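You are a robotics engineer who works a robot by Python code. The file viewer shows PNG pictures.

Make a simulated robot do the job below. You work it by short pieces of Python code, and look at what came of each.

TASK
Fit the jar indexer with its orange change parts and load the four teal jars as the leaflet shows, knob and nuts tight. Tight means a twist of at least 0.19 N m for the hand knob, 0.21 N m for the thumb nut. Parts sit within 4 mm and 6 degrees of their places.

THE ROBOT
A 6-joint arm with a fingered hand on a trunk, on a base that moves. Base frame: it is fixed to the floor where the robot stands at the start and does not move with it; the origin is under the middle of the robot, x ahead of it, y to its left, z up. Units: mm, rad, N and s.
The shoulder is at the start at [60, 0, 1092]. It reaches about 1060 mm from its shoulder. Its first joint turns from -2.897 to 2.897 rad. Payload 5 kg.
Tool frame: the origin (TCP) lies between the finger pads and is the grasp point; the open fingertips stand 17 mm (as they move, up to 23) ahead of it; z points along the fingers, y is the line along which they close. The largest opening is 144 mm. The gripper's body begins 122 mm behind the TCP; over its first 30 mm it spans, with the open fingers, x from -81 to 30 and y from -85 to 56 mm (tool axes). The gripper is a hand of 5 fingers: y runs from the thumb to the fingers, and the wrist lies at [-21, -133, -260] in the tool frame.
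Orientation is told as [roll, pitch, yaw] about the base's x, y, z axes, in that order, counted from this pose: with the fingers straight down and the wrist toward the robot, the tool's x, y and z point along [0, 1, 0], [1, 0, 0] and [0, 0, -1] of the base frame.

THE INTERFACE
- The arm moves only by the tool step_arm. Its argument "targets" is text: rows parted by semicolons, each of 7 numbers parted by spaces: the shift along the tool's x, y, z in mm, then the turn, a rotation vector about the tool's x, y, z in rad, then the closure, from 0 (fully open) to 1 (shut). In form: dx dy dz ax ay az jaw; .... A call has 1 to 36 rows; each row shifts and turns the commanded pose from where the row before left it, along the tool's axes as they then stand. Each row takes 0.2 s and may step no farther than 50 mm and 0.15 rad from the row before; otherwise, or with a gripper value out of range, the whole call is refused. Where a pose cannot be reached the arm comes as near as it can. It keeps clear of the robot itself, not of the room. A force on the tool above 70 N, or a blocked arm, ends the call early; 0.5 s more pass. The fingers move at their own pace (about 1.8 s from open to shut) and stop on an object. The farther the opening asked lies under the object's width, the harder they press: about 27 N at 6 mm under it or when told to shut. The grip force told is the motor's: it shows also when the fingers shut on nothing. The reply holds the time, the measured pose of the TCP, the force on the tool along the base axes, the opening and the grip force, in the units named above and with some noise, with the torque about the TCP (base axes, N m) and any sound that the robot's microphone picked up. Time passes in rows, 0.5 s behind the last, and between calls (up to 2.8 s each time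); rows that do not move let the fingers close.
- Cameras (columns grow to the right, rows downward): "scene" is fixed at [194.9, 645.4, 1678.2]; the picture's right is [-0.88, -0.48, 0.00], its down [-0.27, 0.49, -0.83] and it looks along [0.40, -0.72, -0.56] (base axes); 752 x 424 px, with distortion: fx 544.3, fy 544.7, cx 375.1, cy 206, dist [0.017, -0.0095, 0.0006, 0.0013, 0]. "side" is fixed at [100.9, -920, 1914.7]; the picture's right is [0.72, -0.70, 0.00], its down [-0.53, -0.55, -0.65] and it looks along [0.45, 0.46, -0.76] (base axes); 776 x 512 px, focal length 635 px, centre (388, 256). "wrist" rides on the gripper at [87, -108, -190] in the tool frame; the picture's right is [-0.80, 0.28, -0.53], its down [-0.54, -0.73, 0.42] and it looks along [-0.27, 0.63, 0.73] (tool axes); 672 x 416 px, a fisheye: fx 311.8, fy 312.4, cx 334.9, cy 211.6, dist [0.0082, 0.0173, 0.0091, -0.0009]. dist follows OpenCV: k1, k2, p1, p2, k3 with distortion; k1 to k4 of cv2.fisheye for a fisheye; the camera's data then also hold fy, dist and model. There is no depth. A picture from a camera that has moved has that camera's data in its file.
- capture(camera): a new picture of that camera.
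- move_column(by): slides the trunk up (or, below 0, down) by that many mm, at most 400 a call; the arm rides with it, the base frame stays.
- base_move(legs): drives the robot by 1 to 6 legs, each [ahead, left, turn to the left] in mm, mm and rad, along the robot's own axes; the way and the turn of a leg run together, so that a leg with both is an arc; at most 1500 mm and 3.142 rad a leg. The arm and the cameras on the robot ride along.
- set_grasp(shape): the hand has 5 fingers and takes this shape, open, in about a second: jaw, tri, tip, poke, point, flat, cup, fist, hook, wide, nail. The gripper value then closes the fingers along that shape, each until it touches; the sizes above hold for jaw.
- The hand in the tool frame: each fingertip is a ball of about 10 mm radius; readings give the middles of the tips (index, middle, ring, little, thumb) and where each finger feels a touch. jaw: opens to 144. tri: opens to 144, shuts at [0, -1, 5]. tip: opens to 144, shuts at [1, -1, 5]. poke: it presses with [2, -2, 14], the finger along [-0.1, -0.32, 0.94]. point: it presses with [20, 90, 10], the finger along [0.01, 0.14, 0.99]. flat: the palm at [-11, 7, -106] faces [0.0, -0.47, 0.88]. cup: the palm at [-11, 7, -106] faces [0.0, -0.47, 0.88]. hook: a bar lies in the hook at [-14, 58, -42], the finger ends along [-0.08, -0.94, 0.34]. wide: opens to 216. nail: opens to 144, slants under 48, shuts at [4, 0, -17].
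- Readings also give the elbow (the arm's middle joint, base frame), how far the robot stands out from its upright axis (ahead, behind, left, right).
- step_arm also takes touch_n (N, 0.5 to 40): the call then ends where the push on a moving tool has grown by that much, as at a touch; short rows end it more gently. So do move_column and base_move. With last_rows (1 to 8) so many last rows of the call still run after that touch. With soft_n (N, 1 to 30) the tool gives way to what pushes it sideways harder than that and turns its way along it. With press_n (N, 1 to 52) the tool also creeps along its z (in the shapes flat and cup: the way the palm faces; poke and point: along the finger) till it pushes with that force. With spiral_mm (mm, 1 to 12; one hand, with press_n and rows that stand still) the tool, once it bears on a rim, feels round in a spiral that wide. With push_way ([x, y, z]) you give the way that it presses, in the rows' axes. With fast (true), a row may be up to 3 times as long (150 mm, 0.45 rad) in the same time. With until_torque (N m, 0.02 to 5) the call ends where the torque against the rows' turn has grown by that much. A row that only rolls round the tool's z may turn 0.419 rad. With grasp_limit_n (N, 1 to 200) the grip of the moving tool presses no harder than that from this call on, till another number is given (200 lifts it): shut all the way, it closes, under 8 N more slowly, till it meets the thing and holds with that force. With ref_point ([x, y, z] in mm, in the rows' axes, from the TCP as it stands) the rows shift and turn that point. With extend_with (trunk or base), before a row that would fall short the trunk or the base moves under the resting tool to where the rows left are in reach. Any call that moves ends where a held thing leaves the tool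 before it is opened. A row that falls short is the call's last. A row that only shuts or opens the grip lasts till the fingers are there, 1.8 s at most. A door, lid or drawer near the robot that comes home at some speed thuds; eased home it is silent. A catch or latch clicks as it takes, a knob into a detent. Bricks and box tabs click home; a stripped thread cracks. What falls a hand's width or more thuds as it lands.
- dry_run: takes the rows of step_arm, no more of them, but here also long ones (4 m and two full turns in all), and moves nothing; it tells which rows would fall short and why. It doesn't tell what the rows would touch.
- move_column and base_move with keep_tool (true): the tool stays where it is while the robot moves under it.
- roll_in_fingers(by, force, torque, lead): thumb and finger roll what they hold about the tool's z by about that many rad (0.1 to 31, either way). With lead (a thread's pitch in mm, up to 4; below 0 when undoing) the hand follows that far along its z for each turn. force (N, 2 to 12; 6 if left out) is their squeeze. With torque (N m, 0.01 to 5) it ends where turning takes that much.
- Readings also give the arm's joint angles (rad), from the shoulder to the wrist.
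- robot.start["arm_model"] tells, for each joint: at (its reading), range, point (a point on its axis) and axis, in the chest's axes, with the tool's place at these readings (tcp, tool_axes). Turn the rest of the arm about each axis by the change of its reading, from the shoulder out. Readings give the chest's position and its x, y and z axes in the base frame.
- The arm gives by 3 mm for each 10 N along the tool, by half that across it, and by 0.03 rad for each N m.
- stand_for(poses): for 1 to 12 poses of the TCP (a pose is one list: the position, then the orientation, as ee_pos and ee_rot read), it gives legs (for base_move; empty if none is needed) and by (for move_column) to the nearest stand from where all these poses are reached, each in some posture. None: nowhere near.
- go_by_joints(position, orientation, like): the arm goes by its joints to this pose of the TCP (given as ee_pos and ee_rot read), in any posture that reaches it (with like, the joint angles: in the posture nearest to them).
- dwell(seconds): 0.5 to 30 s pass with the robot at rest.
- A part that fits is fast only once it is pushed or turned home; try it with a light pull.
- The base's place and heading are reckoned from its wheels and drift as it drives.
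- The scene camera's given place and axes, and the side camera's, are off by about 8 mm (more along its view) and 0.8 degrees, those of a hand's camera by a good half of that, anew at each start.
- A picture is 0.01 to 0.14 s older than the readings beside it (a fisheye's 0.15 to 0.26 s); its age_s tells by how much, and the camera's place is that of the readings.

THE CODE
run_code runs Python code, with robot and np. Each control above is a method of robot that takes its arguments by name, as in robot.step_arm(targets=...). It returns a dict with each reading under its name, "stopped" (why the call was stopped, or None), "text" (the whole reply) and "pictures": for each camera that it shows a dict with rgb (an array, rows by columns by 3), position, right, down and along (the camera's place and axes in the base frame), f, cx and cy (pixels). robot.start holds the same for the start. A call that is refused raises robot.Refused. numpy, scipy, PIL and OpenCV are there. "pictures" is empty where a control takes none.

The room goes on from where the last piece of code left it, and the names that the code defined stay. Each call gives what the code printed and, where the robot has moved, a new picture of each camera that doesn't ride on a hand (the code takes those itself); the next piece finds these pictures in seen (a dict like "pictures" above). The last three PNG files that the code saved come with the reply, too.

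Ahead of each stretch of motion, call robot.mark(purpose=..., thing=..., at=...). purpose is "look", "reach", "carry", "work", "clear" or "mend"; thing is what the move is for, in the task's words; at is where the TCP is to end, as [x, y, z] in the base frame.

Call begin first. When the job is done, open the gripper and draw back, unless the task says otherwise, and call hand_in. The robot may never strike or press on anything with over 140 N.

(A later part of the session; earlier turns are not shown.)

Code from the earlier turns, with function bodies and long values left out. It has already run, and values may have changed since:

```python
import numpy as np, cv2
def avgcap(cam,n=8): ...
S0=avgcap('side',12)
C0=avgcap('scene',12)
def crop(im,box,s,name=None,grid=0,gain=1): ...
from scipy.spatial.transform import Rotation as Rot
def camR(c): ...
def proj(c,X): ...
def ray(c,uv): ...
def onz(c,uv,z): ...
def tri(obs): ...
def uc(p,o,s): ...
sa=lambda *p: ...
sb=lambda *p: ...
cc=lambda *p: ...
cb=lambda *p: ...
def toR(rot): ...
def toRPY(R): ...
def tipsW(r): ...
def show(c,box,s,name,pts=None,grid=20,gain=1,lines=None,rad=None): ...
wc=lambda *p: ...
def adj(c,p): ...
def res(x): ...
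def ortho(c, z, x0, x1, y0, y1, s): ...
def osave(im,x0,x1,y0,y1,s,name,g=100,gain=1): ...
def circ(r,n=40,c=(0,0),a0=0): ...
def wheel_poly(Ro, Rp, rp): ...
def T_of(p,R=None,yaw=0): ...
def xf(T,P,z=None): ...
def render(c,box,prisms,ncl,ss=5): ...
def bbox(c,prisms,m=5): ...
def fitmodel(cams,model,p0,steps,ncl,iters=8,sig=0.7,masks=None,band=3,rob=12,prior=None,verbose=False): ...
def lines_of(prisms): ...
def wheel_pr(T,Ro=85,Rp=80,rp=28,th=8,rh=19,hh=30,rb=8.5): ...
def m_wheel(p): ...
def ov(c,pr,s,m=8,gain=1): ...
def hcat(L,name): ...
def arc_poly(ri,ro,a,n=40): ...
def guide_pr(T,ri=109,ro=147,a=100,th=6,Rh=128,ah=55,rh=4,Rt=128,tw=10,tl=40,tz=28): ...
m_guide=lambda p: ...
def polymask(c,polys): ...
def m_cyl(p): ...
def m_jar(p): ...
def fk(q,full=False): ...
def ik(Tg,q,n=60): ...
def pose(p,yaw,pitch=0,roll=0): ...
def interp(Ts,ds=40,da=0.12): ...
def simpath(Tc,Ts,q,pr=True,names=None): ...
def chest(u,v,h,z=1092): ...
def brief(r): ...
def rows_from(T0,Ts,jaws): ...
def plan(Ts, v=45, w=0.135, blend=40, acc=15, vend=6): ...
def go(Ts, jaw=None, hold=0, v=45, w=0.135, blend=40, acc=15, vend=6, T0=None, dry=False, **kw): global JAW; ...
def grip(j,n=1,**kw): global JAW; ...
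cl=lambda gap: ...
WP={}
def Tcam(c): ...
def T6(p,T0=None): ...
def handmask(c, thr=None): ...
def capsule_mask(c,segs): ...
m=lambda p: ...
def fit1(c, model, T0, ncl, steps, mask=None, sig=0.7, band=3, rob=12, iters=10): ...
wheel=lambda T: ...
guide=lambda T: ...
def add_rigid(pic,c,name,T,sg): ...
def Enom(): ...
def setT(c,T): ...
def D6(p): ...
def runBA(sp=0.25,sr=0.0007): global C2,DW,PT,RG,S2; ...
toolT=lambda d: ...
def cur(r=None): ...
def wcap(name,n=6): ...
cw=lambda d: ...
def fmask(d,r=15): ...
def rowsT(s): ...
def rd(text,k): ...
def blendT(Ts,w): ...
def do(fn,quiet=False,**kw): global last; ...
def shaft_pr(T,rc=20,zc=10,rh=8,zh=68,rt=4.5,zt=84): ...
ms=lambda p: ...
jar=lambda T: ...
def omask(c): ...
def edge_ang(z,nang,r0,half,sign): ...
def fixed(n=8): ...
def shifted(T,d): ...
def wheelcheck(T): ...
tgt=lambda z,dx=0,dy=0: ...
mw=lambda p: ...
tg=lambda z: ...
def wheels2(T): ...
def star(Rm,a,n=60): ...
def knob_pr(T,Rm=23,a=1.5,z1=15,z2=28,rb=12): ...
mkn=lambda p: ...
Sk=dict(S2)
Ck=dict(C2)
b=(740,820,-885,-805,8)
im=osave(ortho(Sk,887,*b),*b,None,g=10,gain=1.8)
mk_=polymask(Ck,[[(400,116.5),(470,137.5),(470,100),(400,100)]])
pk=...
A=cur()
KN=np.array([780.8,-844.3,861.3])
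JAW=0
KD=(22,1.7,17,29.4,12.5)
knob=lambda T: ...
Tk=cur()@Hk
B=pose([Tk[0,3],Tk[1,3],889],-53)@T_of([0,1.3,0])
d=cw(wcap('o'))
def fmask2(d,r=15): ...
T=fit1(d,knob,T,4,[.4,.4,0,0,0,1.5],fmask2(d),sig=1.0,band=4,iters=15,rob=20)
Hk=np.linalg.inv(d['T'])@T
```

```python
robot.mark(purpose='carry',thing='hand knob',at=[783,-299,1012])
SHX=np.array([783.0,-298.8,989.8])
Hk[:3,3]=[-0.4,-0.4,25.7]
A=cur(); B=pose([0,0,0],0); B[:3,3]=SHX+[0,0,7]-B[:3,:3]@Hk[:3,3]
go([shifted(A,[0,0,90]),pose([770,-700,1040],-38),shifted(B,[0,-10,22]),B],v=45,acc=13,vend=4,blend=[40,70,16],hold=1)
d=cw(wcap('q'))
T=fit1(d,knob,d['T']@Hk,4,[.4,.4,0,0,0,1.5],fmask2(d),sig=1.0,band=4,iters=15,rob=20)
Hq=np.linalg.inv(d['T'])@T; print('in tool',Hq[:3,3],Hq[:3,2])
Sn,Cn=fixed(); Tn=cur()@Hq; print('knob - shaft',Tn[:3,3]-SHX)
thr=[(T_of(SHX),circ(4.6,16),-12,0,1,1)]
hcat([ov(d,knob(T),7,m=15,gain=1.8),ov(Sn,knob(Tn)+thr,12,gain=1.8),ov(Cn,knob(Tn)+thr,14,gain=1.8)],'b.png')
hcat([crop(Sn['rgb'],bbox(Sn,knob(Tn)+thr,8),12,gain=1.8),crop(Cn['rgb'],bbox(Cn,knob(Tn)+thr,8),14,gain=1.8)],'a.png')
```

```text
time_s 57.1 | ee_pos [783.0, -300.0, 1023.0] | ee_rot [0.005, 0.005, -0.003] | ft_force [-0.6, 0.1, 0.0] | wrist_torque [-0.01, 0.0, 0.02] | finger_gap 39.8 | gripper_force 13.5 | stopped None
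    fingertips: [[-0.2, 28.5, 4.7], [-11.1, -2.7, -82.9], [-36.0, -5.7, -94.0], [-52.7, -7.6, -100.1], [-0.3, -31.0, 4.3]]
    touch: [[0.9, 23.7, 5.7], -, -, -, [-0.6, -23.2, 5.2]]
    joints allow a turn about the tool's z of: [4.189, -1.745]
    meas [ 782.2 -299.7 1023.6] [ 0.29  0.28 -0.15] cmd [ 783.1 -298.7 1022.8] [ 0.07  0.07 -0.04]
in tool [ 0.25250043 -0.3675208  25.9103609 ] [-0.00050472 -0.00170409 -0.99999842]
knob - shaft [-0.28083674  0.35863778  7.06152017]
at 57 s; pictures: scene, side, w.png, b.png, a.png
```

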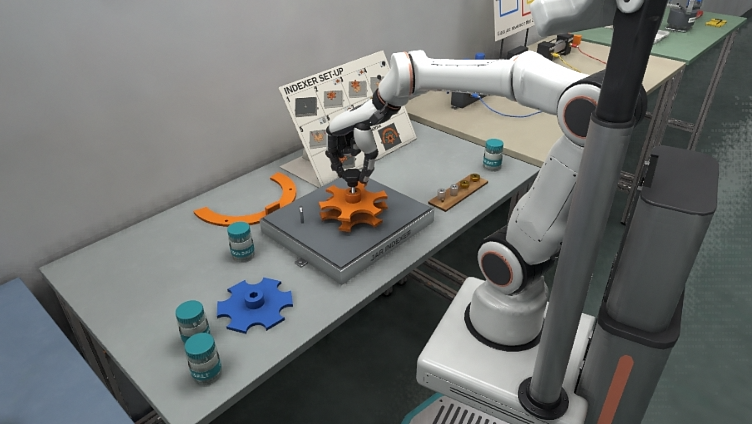

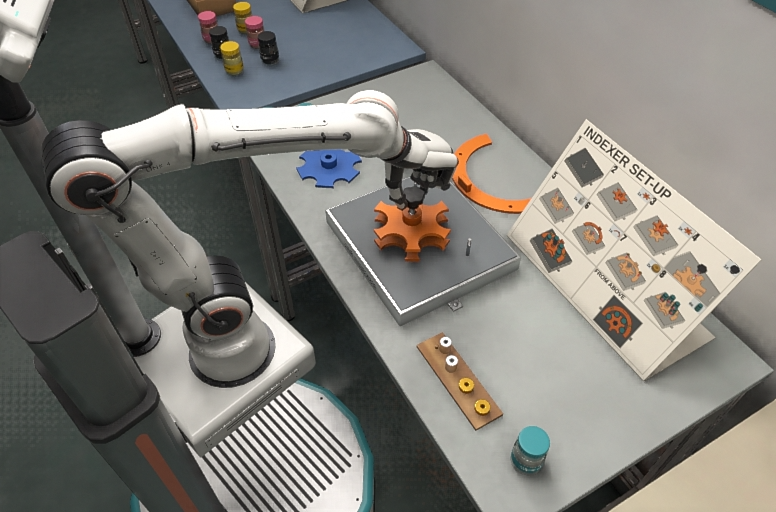

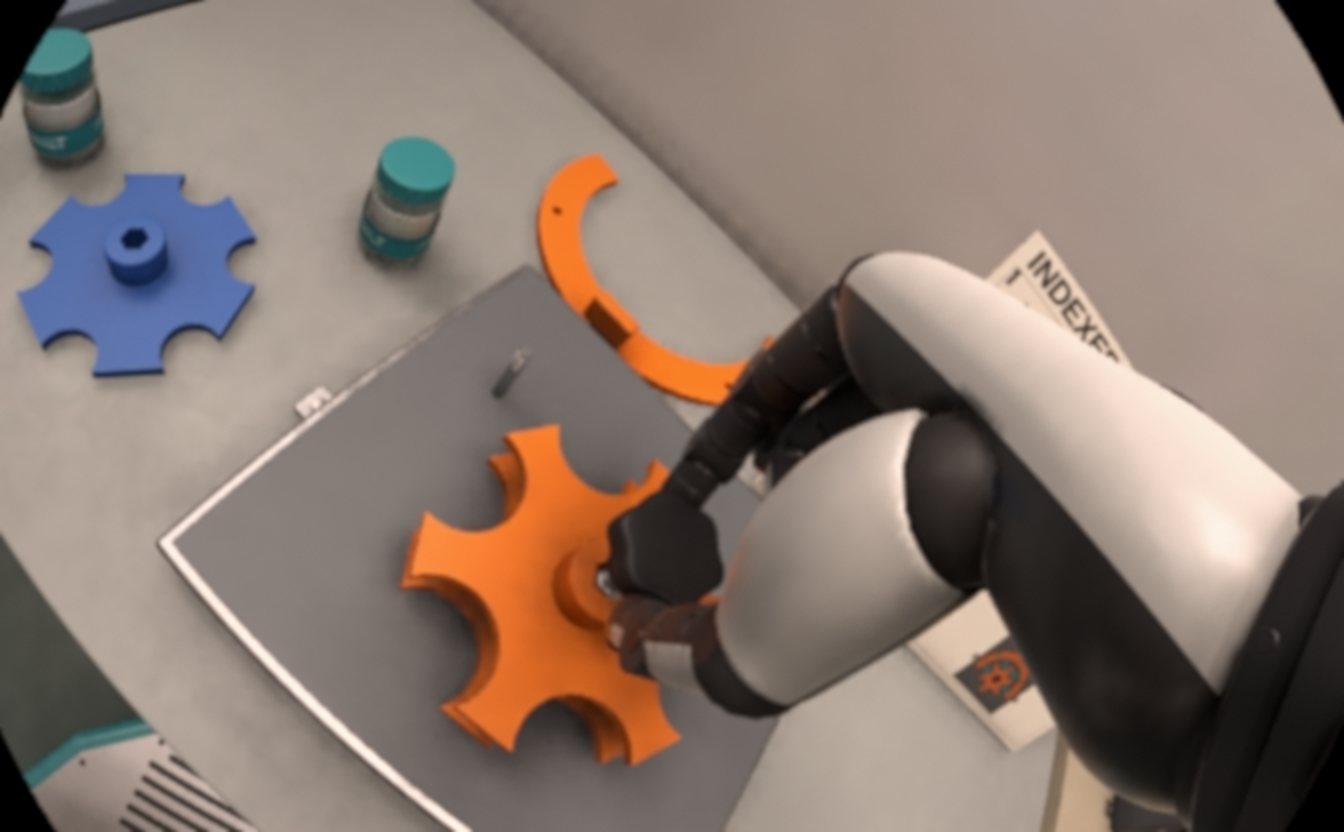

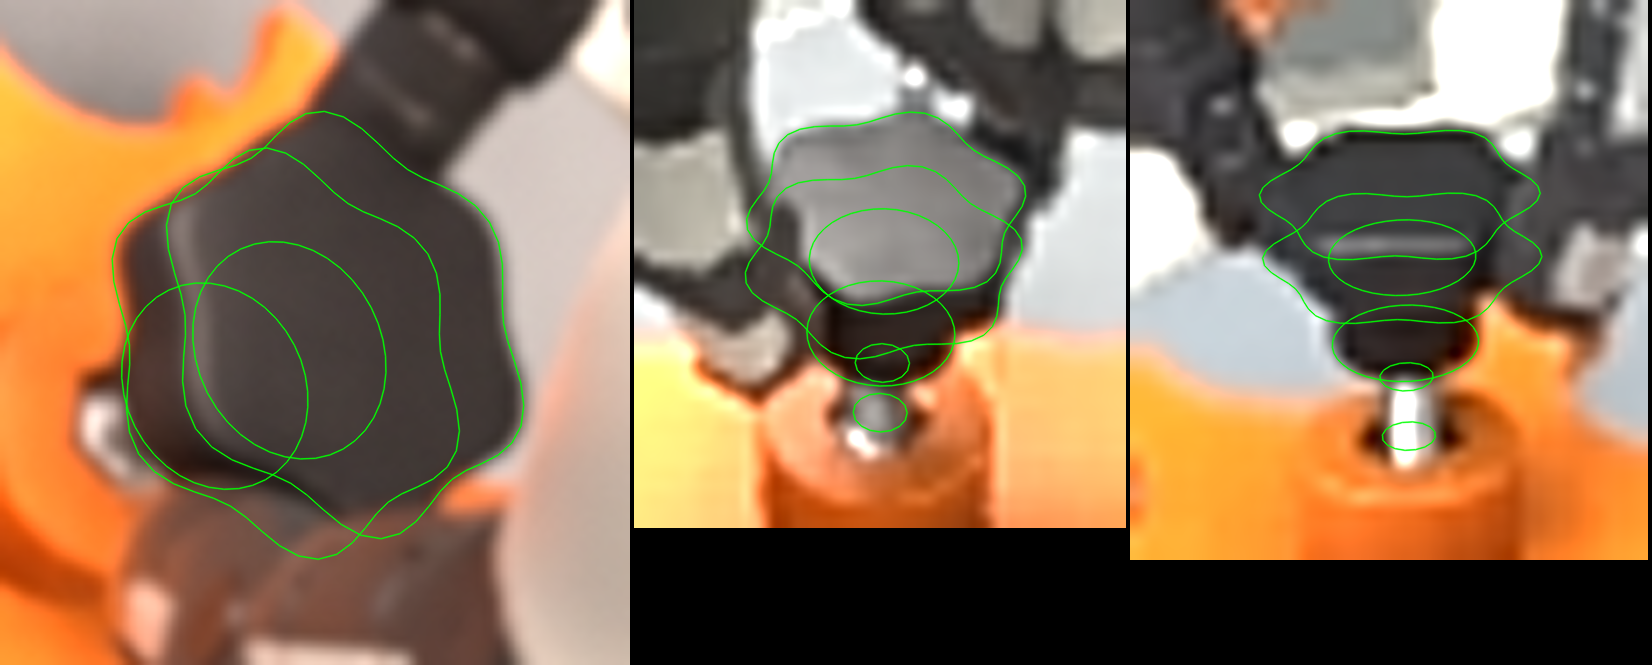

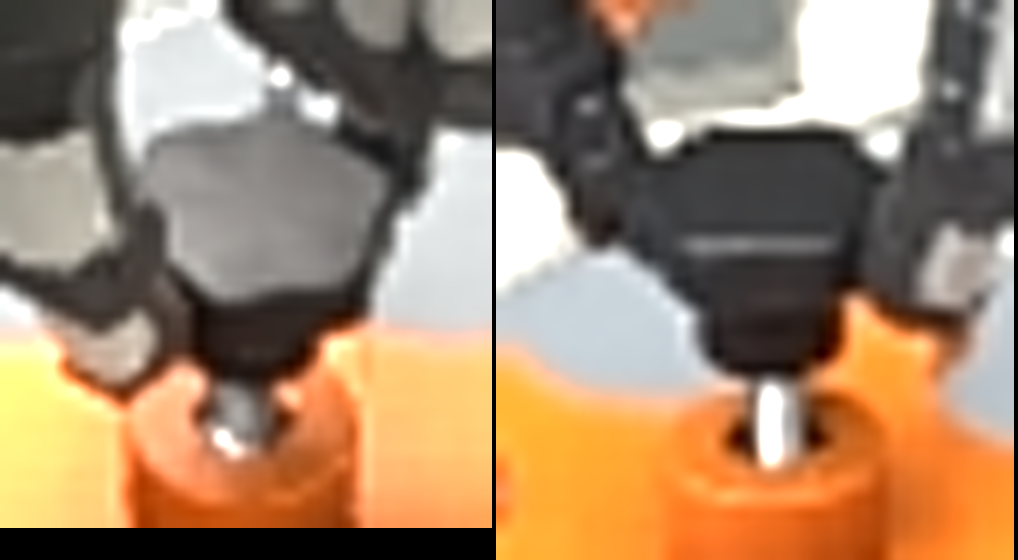

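```python
WD=(83.1,78.1,28.4,6.2,20.2,29.2,8.8)
def stack(T): 
    lo=T@T_of([0,0,-30]); return wheel(lo)[:1]+[(a,b,c_,d_,e if e is None else e+2,f+2) for a,b,c_,d_,e,f in wheel(T)]
mk=fmask2(d)&capsule_mask(d,[((333,275),(333,276),34)])
TS=T_of([783.0,-298.8,948.3],yaw=np.radians(45.4))
Tq=fit1(d,stack,TS,8,[.4,.4,.6,0,0,.3],mk,sig=1.0,band=4,iters=12)
rel=T[:3,3]-Tq[:3,3]; print('knob - wheel axis (wrist)',rel)
A=cur(); dx=-0.5*rel[:2]*(np.abs(rel[:2]).max()<2)
go([shifted(A,[*dx,-3]),shifted(A,[*dx,-18])],v=2,acc=2,vend=2,blend=1,touch_n=3)
print('knob bottom z',(cur()@Hq)[2,3])
```

```text
knob - wheel axis (wrist) [ 0.44782349 -0.43256095 48.50664851]
time_s 58.4 | ee_pos [784.6, -299.0, 1020.2] | ee_rot [0.005, 0.005, -0.003] | ft_force [-0.2, 0.1, 0.6] | wrist_torque [0.01, 0.0, -0.05] | finger_gap 39.3 | gripper_force 13.6 | stopped stopped in row 4: the force on the tool changed by as much as was asked; the commanded pose now lies on the row's line, as far along as the tool got
    fingertips: [[-0.2, 28.5, 4.7], [-11.1, -2.7, -82.9], [-36.0, -5.7, -94.0], [-52.7, -7.6, -100.1], [-0.9, -31.2, 4.1]]
    touch: [[-0.1, 22.3, 5.1], -, -, -, [-2.5, -23.6, 4.7]]
    joints allow a turn about the tool's z of: [4.189, -1.745]
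    stopped in row 4: the force on the tool changed by as much as was asked; the commanded pose now lies on the row's line, as far along as the tool got
    meas [ 784.1 -298.8 1020.1] [ 0.26  0.26 -0.12] cmd [ 784.1 -298.8 1020.1] [ 0.26  0.26 -0.12]
knob bottom z 994.2189400228017
at 58 s; pictures: scene, side
```

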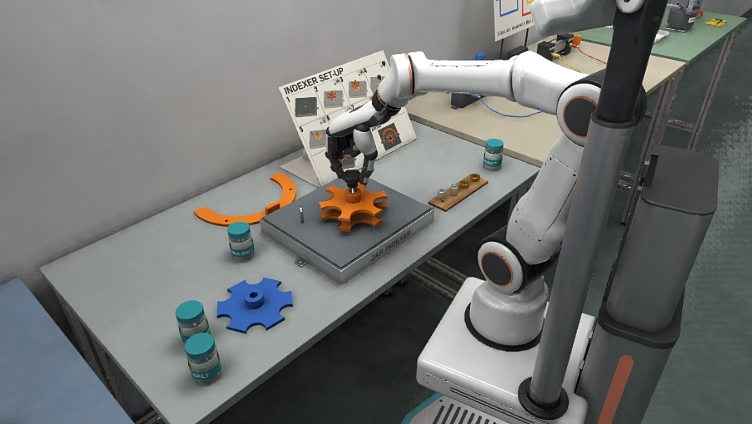

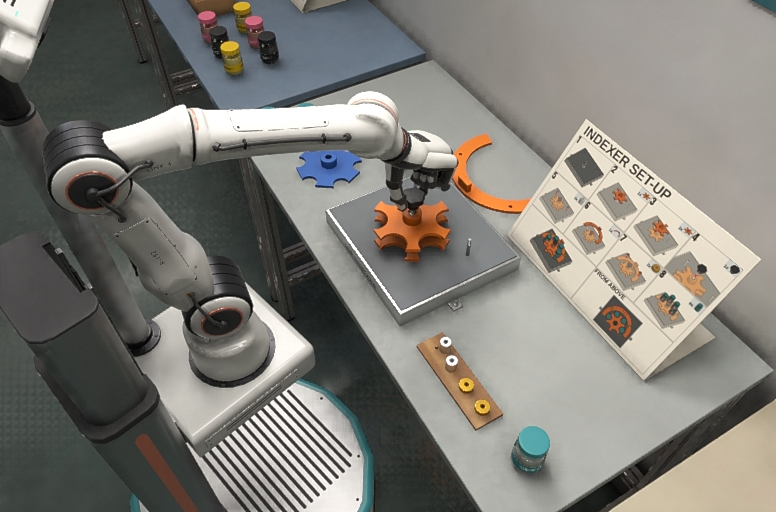

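```python
d=cw(wcap('r')); Sn,Cn=fixed()
T=fit1(d,knob,d['T']@Hq,4,[.4,.4,0,0,0,1.5],fmask2(d),sig=1.0,band=4,iters=15,rob=20)
Tq=fit1(d,stack,TS,8,[.4,.4,.6,0,0,.3],mk,sig=1.0,band=4,iters=12)
print('in tool',(np.linalg.inv(d['T'])@T)[:3,3],'rel',T[:3,3]-Tq[:3,3]); Tn=cur()@Hq
bs,bc=bbox(Sn,knob(Tn)+thr,8),bbox(Cn,knob(Tn)+thr,8)
hcat([ov(d,knob(T),7,m=15,gain=1.8),ov(Sn,knob(Tn)+thr,12,gain=1.8),ov(Cn,knob(Tn)+thr,14,gain=1.8)],'b.png')
hcat([show(S2,bs,12,None,lines=lines_of(thr),grid=0),crop(Sn['rgb'],bs,12,gain=1.5),show(C2,bc,12,None,lines=lines_of(thr),grid=0),crop(Cn['rgb'],bc,12,gain=1.5)],'a.png')
```

```text
in tool [-0.37831907 -0.46481594 25.7627559 ] rel [ 1.21078029 -0.85456664 45.31605461]
at 58 s; pictures: w.png, b.png, a.png
```

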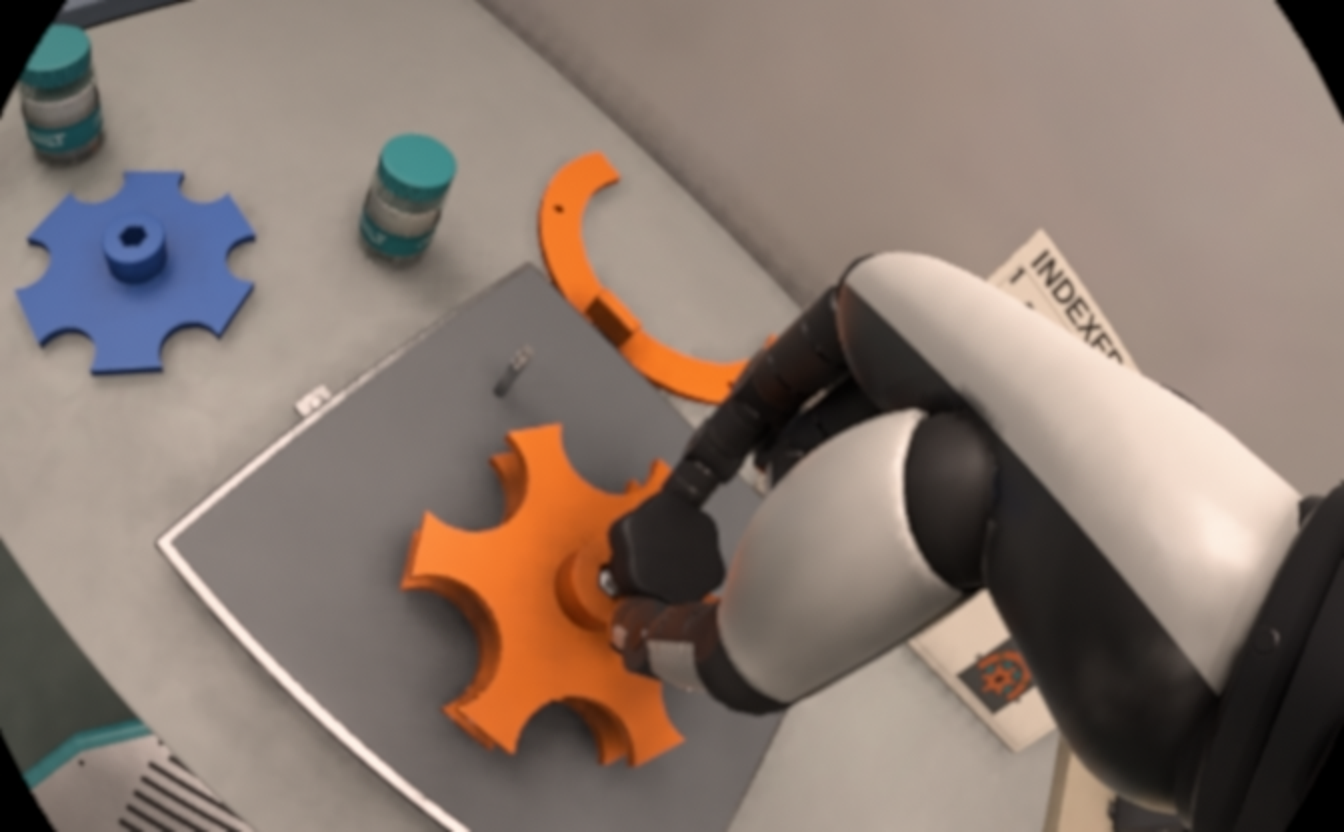

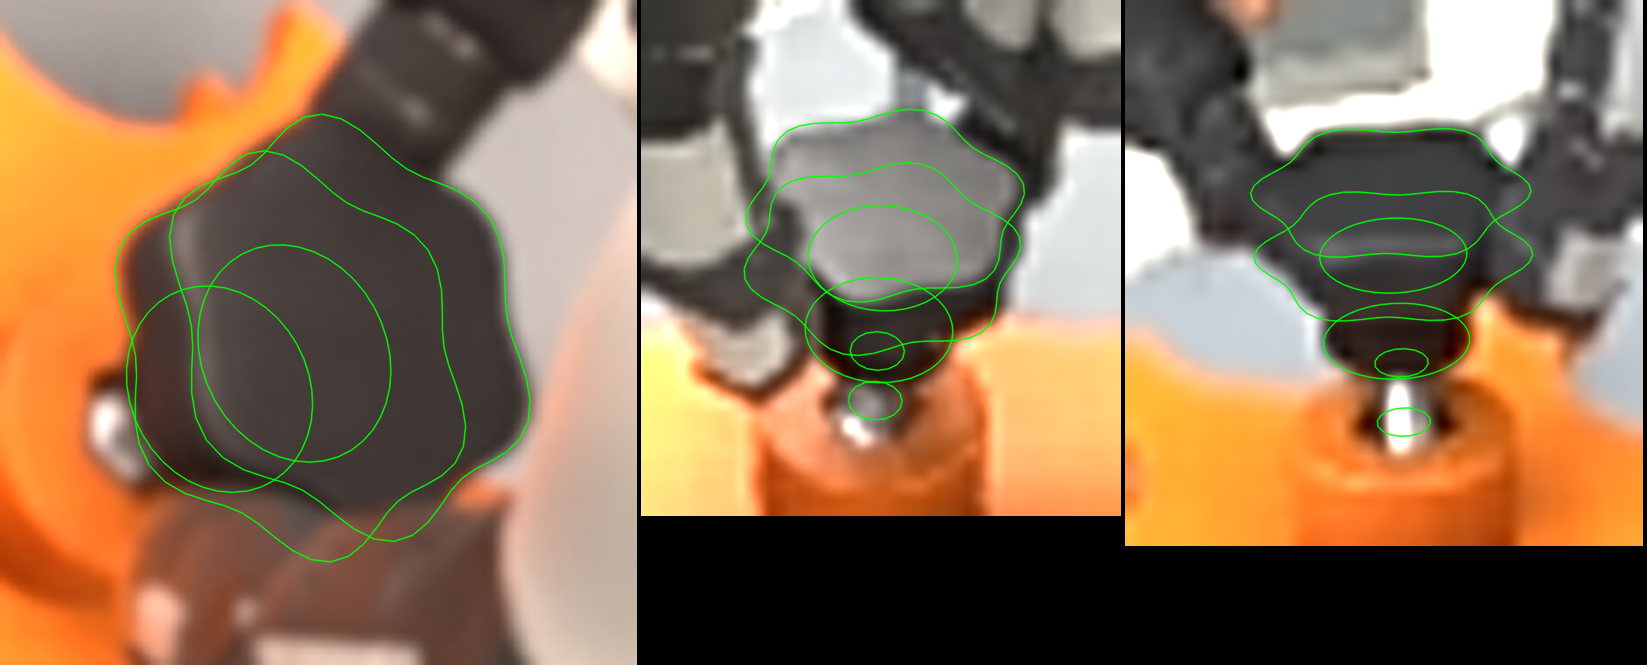

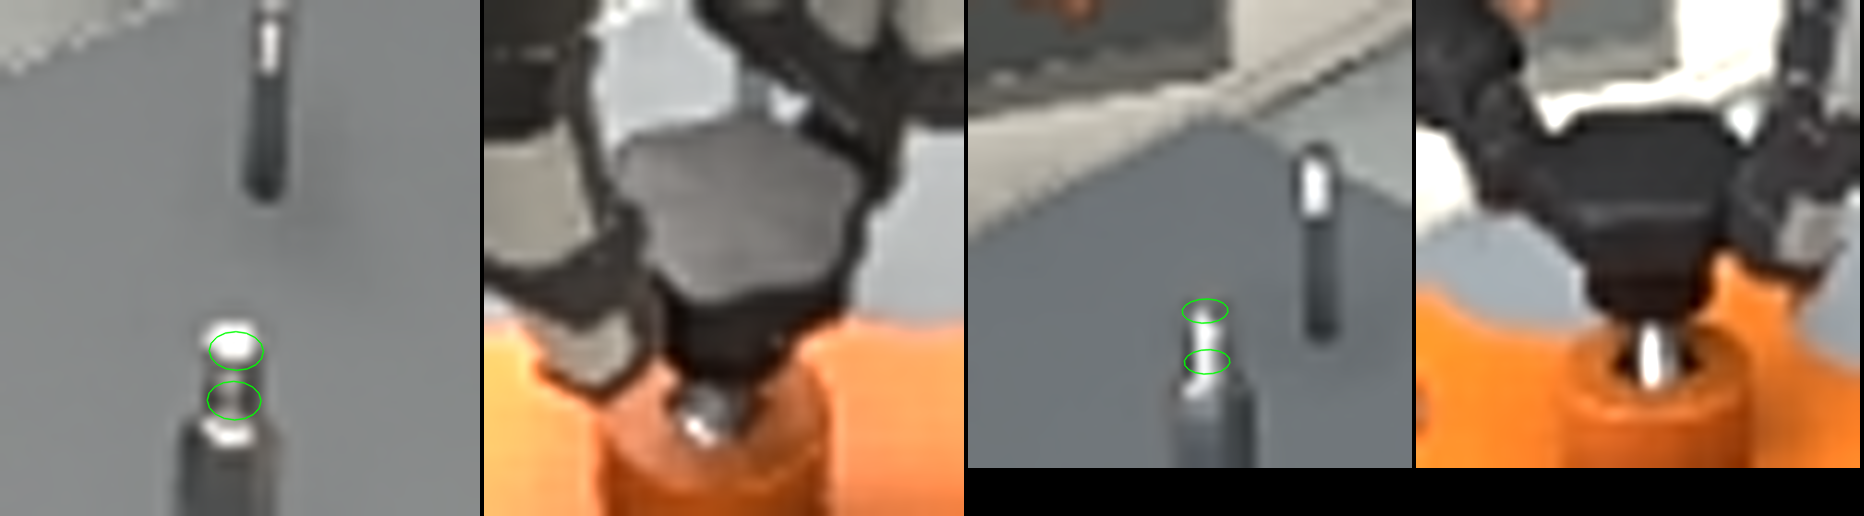

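```python
A=cur(); B=shifted(A,[-1.0,.6,0]); B[:3,:3]=toR([0,0,0])
r=do('step_arm',targets=rows_from(A,[B]*6,[JAW]*6),press_n=4)
d=cw(wcap('s'))
def knobstate(d):
    global Hq
    T=fit1(d,knob,d['T']@Hq,4,[.4,.4,0,0,0,1.5],fmask2(d),sig=1.0,band=4,iters=15,rob=20)
    Tq=fit1(d,stack,TS,8,[.4,.4,.6,0,0,.3],mk,sig=1.0,band=4,iters=12)
    print('in tool',(np.linalg.inv(d['T'])@T)[:3,3].round(1),'rel',(T[:3,3]-Tq[:3,3]).round(1),'yaw',np.degrees(Rot.from_matrix(T[:3,:3]).as_euler('xyz')).round(1)); Sn,Cn=fixed()
    hcat([ov(d,knob(T),7,m=15,gain=1.8),crop(Sn['rgb'],bs,12,gain=1.5),crop(Cn['rgb'],bc,12,gain=1.5)],'a.png')
knobstate(d)
```

```text
time_s 60.1 | ee_pos [782.9, -299.2, 1012.4] | ee_rot [-0.005, -0.001, -0.001] | ft_force [-0.9, -0.2, -0.7] | wrist_torque [0.01, 0.01, 0.02] | finger_gap 41.4 | gripper_force 12.7 | stopped None
    mean force: [-0.23, 0.13, -0.61]
    fingertips: [[-0.2, 30.3, 5.0], [-11.9, -4.0, -83.2], [-36.0, -5.7, -94.0], [-52.7, -7.6, -100.1], [0.4, -32.4, 4.0]]
    touch: [[-0.3, 22.6, 5.5], -, -, -, [-0.8, -22.8, 5.0]]
    joints allow a turn about the tool's z of: [4.189, -1.745]
    meas [ 782.5 -298.3 1012.7] [-0.25 -0.01 -0.06] cmd [ 782.5 -298.3 1012.7] [-0.25 -0.01 -0.06]
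in tool [-0.  -0.5 25.9] rel [ 0.1  0.3 37.4] yaw [-0.1  0.2 89.1]
at 60 s; pictures: scene, side, w.png, a.png
```

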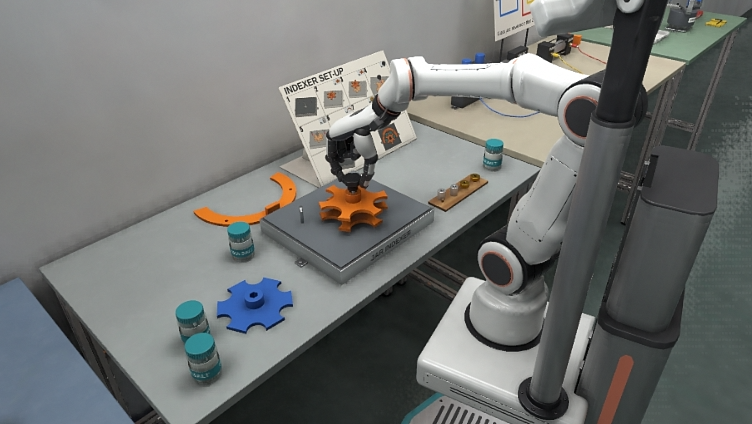

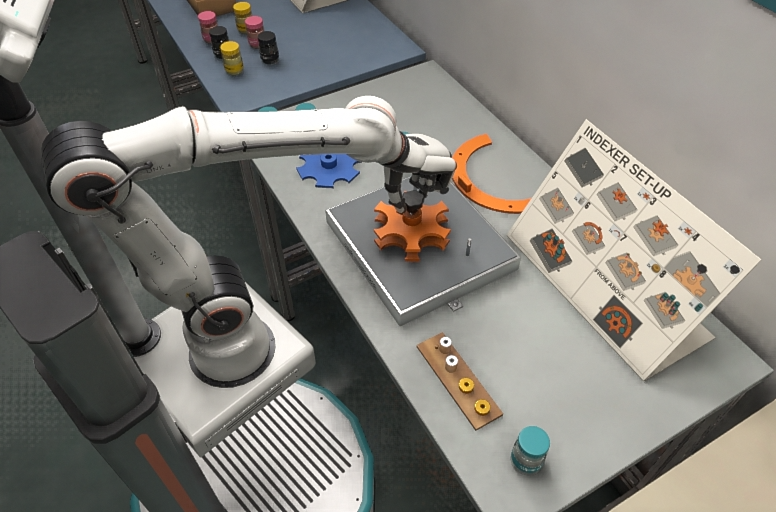

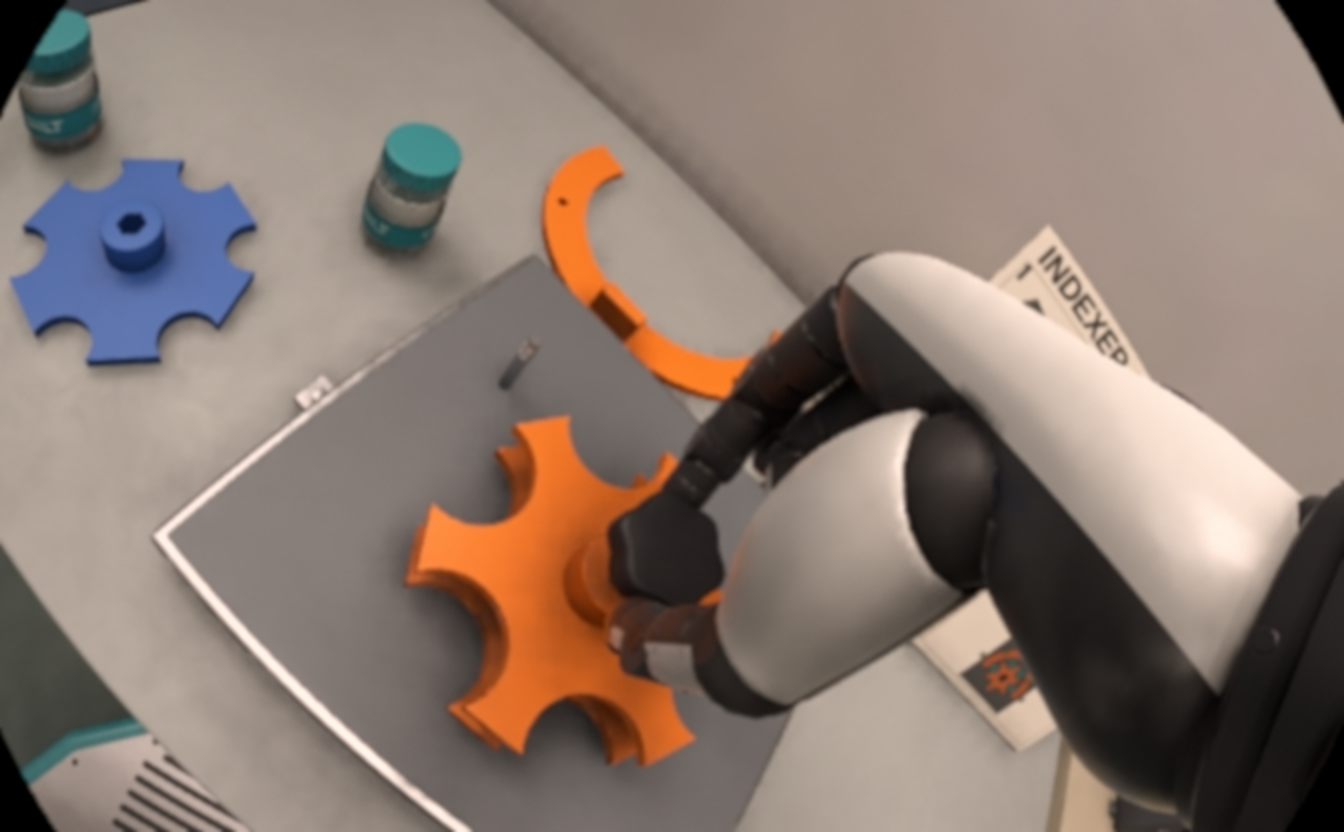

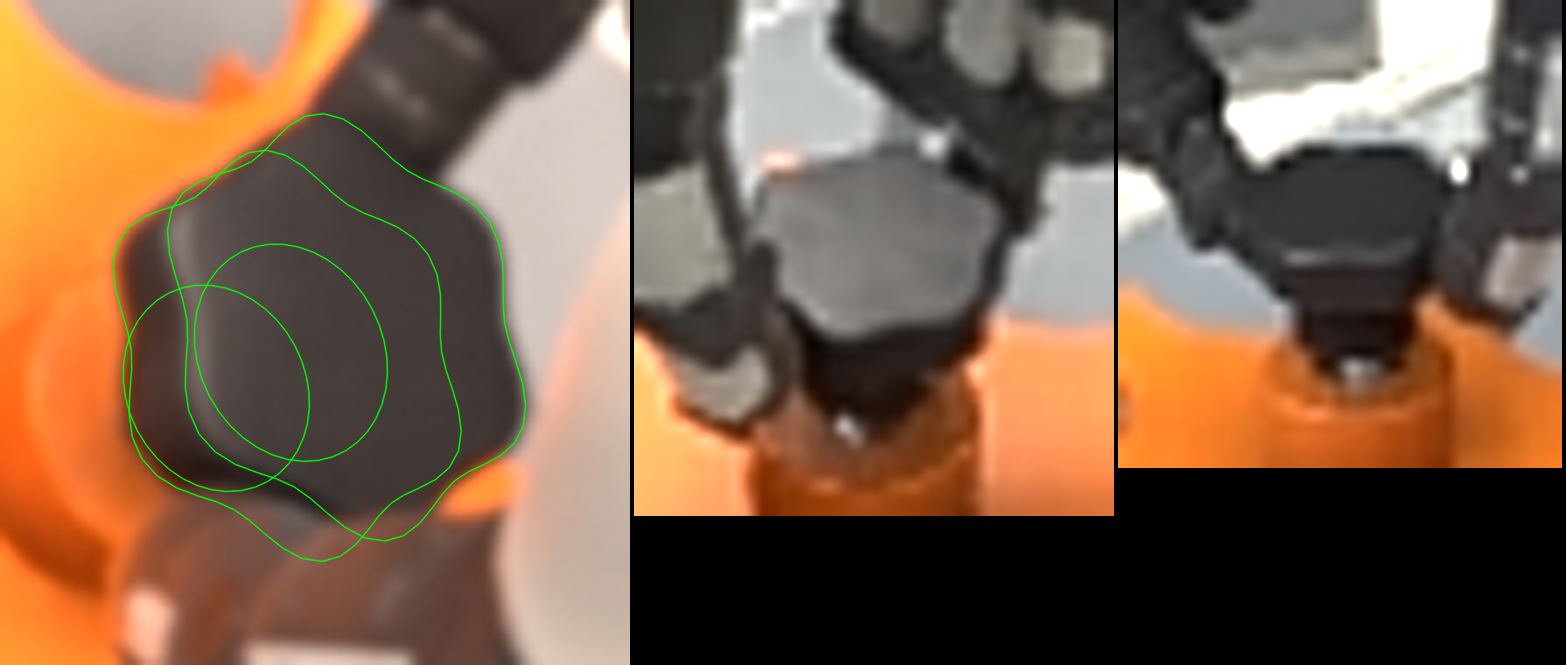

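```python
r=grip(JAW,5,press_n=3)
knobstate(cw(wcap('t')))
```

```text
time_s 61.5 | ee_pos [783.8, -299.1, 1008.9] | ee_rot [-0.005, -0.001, -0.001] | ft_force [-1.4, 0.8, 2.8] | wrist_torque [-0.01, 0.05, 0.01] | finger_gap 40.7 | gripper_force 14.2 | stopped None
    mean force: [-1.03, 0.69, 1.41]
    fingertips: [[0.0, 29.0, 5.3], [-11.9, -4.0, -83.2], [-36.0, -5.7, -94.0], [-52.7, -7.6, -100.1], [0.4, -32.4, 4.0]]
    touch: [[-0.8, 21.6, 6.7], -, -, -, [-1.2, -22.5, 4.8]]
    joints allow a turn about the tool's z of: [4.189, -1.745]
    meas [ 782.9 -298.3 1009. ] [-0.28 -0.01 -0.06] cmd [ 782.9 -298.3 1009. ] [-0.28 -0.01 -0.06]
in tool [-0.4 -0.6 25.9] rel [-0.3 -0.3 34.3] yaw [-0.1  0.2 90. ]
at 61 s; pictures: scene, side, w.png, a.png
```

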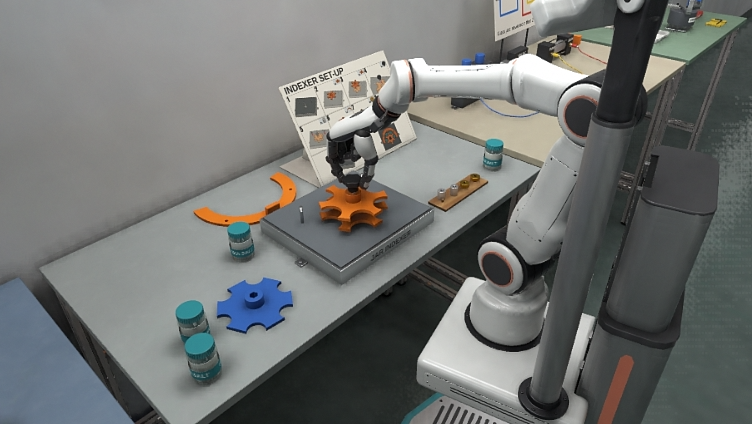

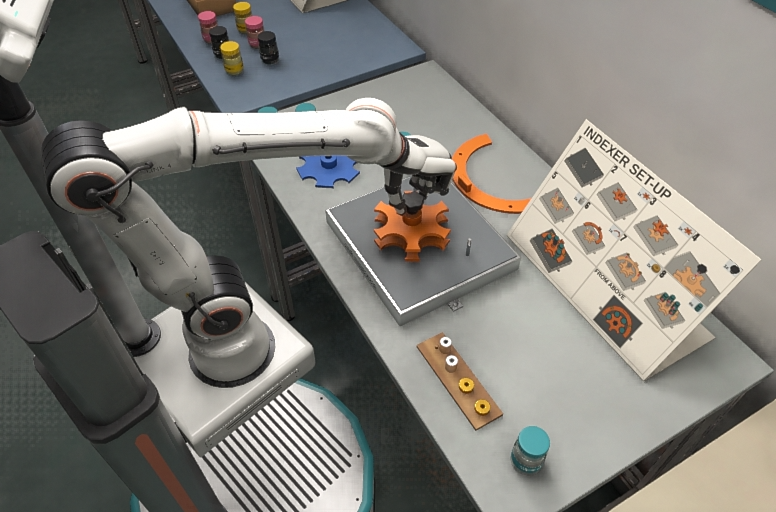

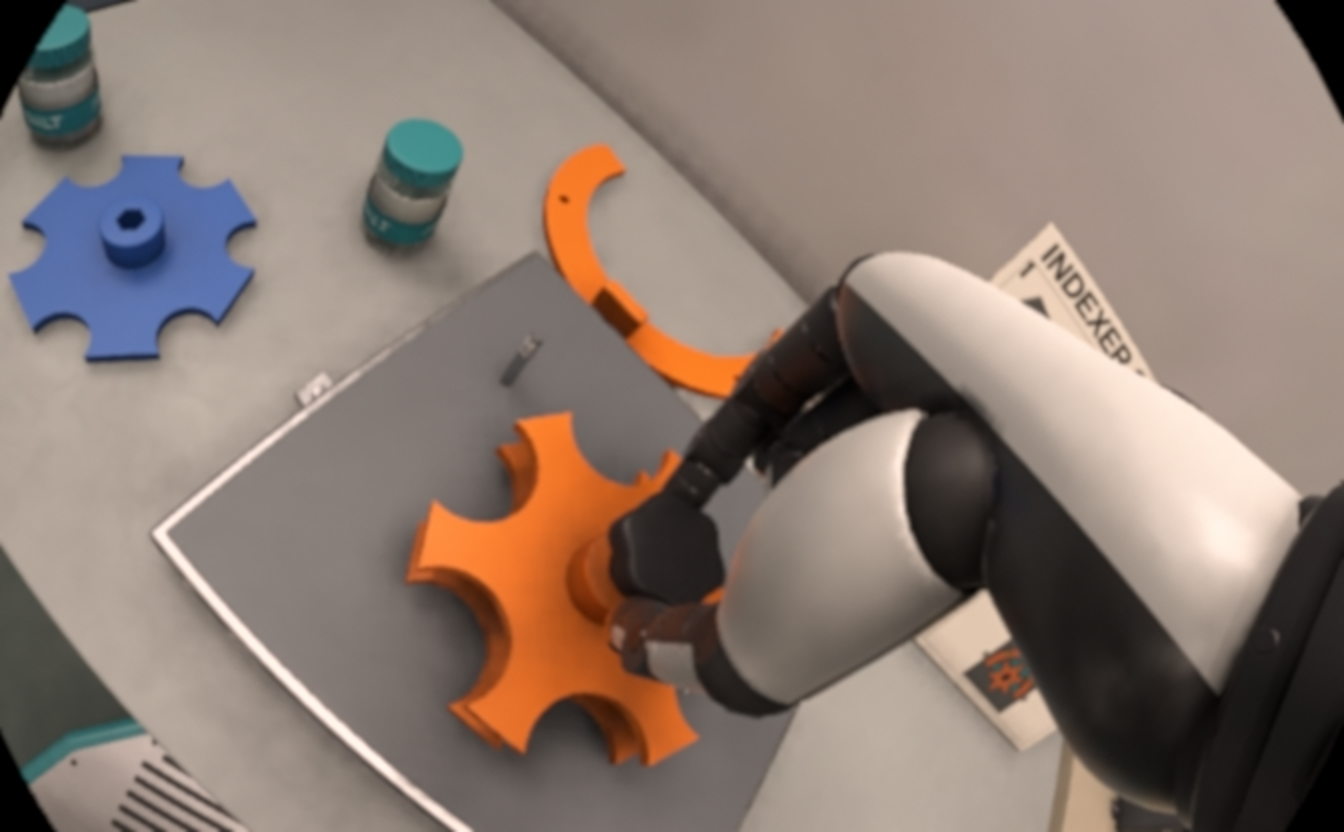

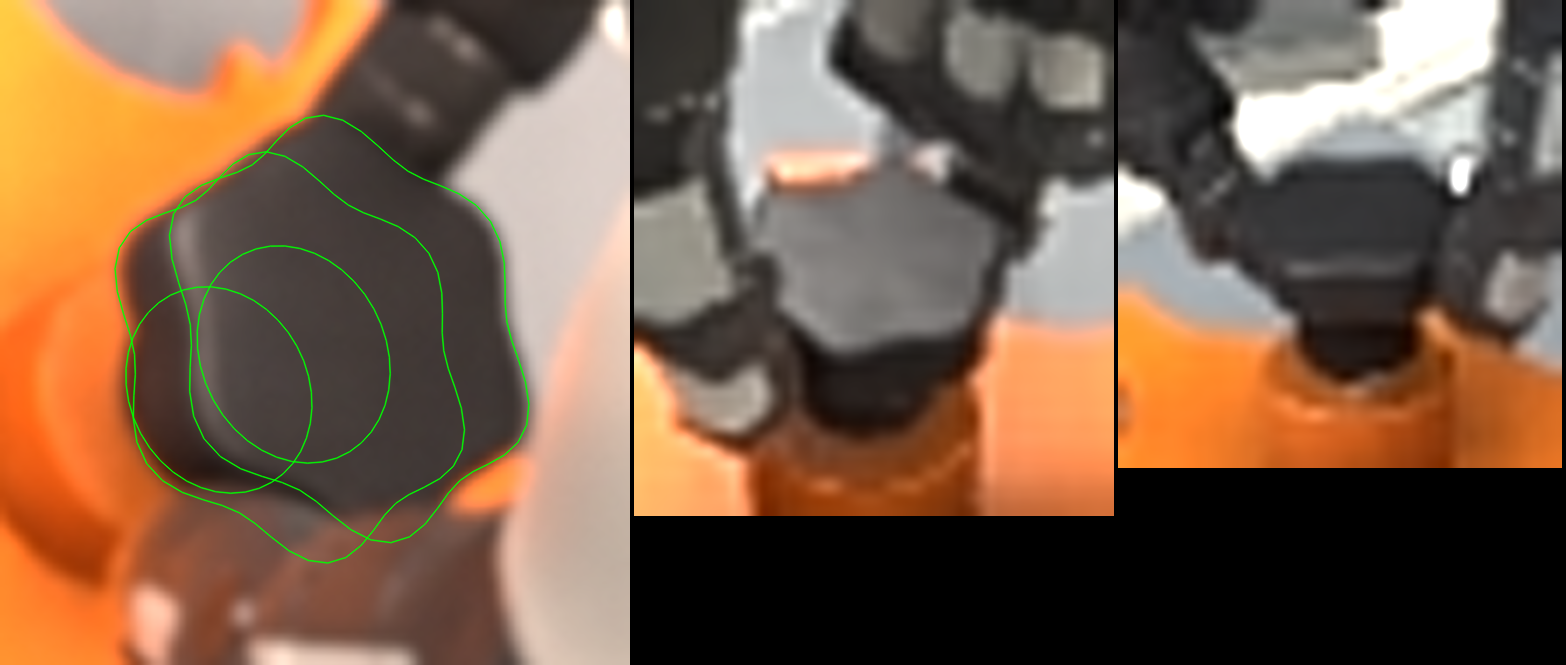

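```python
robot.mark(purpose='work',thing='hand knob',at=[783,-298.5,1004.5])
r=do('roll_in_fingers',by=6.3,force=8,torque=0.3,lead=1.5)
knobstate(cw(wcap('u')))
```

```text
time_s 82.0 | ee_pos [784.7, -298.7, 1005.9] | ee_rot [-0.005, -0.001, -0.001] | ft_force [-0.4, -0.1, 0.4] | wrist_torque [0.0, 0.03, -0.04] | finger_gap 44.0 | gripper_force 0.0 | stopped None
    fingertips: [[11.0, 33.0, 5.8], [-12.4, -3.5, -72.5], [-36.2, -8.3, -82.8], [-52.2, -9.5, -92.4], [-13.4, -31.4, 3.5]]
    fingers rolled: 6.283
    strokes: 10
    meas [ 783.5 -298.7 1006.4] [-0.19 -0.03 -0.09] cmd [ 783.5 -298.7 1006.4] [-0.19 -0.03 -0.09]
in tool [-0.6 -0.5 25.7] rel [ 0.2 -0.6 31.3] yaw [ -0.1   0.1 102.2]
at 82 s; pictures: scene, side, w.png, a.png
```

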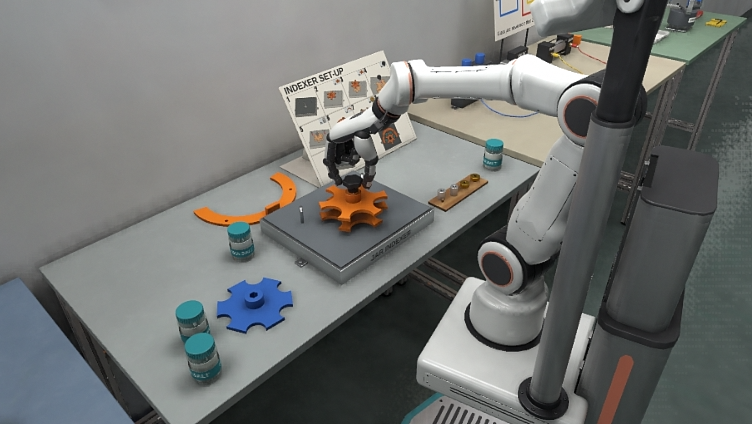

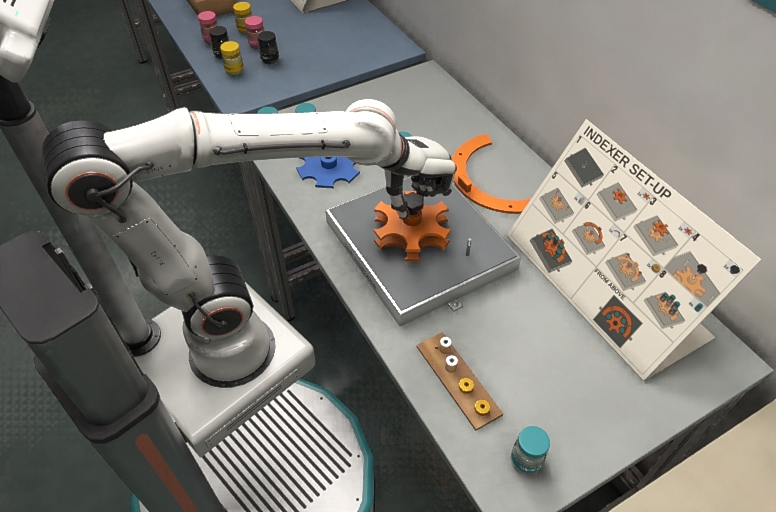

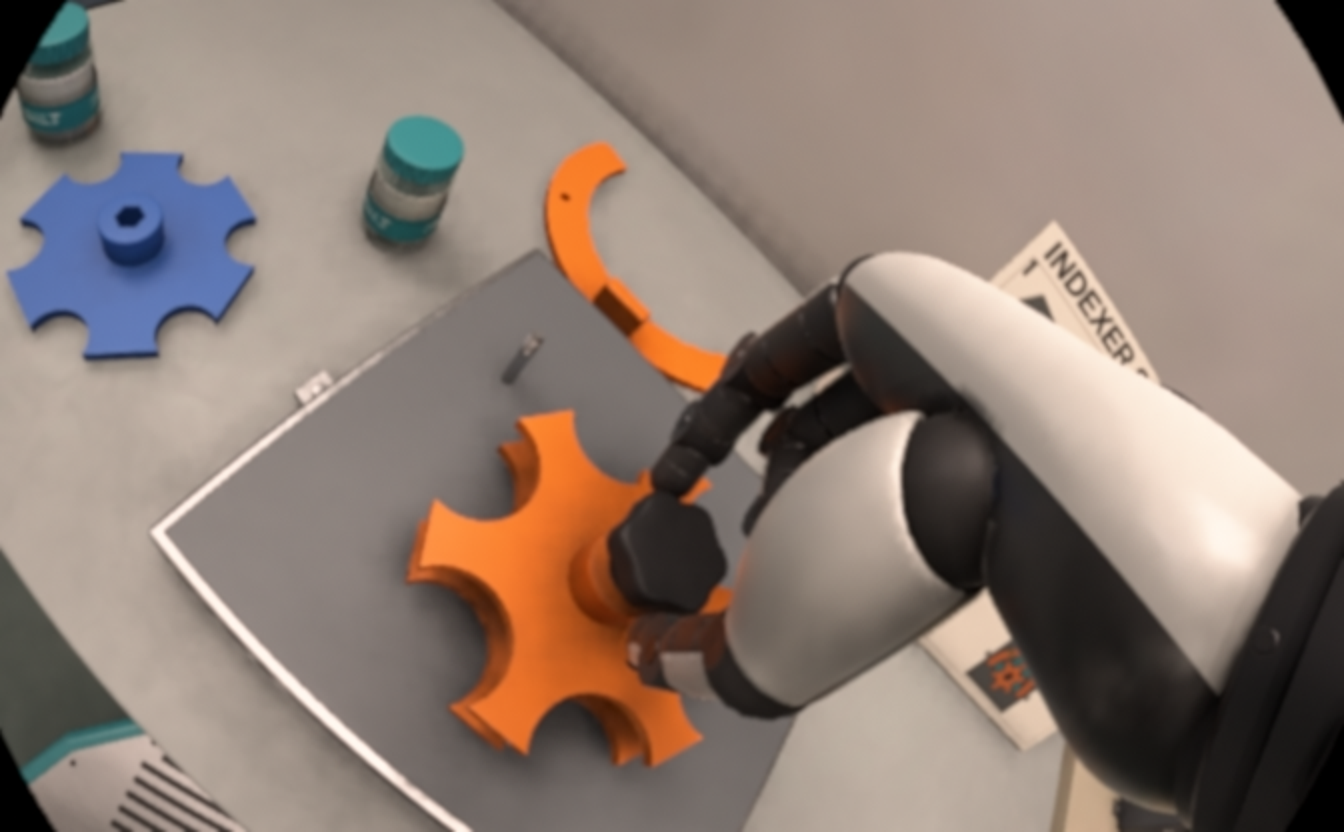

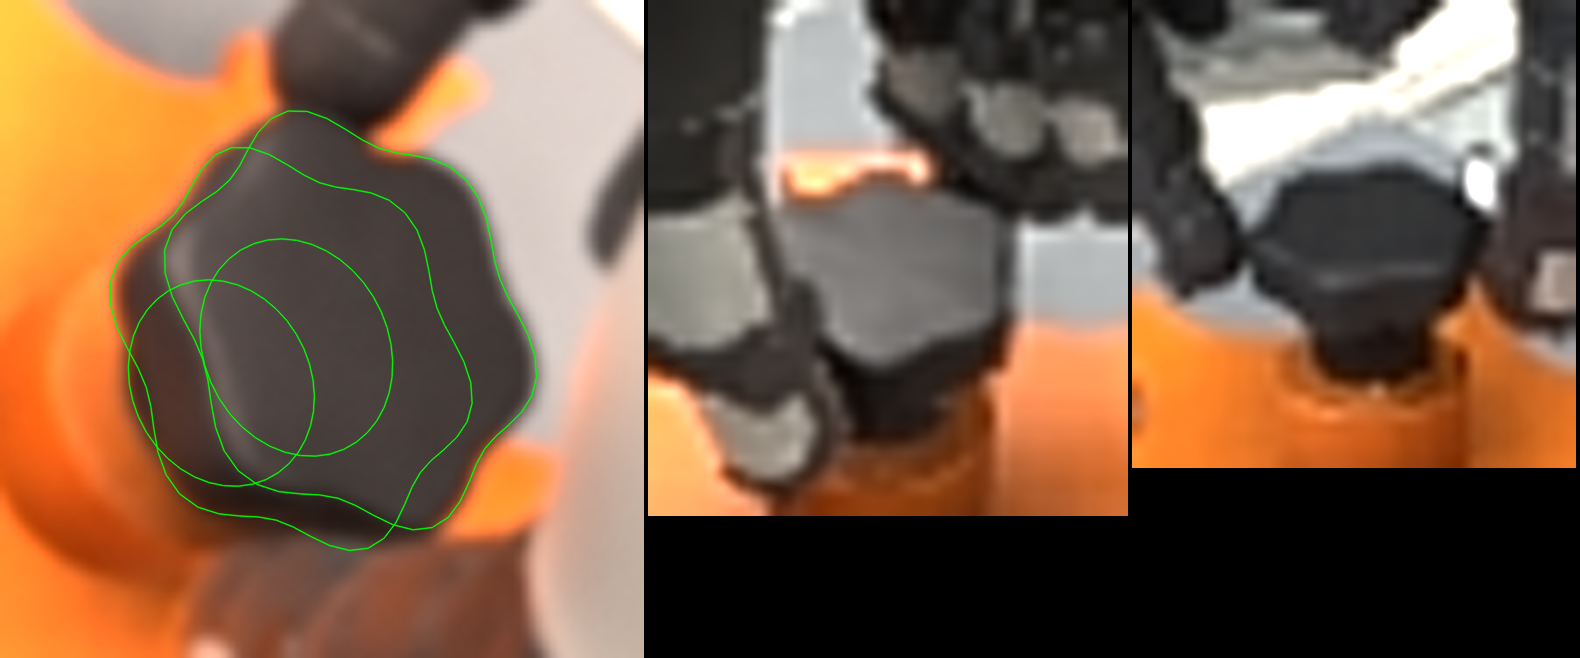

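```python
r=do('roll_in_fingers',by=19,force=8,torque=0.3,lead=1.5)
knobstate(cw(wcap('v')))
```

```text
time_s 140.3 | ee_pos [794.8, -323.0, 1006.7] | ee_rot [0.039, -0.008, -2.217] | ft_force [4.3, -0.1, 0.3] | wrist_torque [-0.02, -0.01, -0.09] | finger_gap 8.3 | gripper_force 8.6 | stopped the grip shut on nothing
    mean force: [5.55, 0.89, 0.32]
    fingertips: [[3.8, -4.2, 2.8], [-12.2, -2.9, -83.0], [-36.1, -5.9, -92.8], [-53.3, -7.5, -100.5], [2.8, -23.2, 2.8]]
    touch: [-, -, -, -, [-4.5, -18.0, 3.9]]
    fingers rolled: 11.572
    strokes: 15
    stopped: the grip shut on nothing
    meas [ 795.1 -323.4 1006.7] [   2.18   -0.44 -127.03] cmd [ 795.1 -323.4 1006.7] [   2.18   -0.44 -127.03]
in tool [ 1.9  1.9 24.6] rel [ 13.5 -28.8  32.1] yaw [ -0.5  -2.2 -40.1]
at 140 s; pictures: scene, side, w.png, a.png
```

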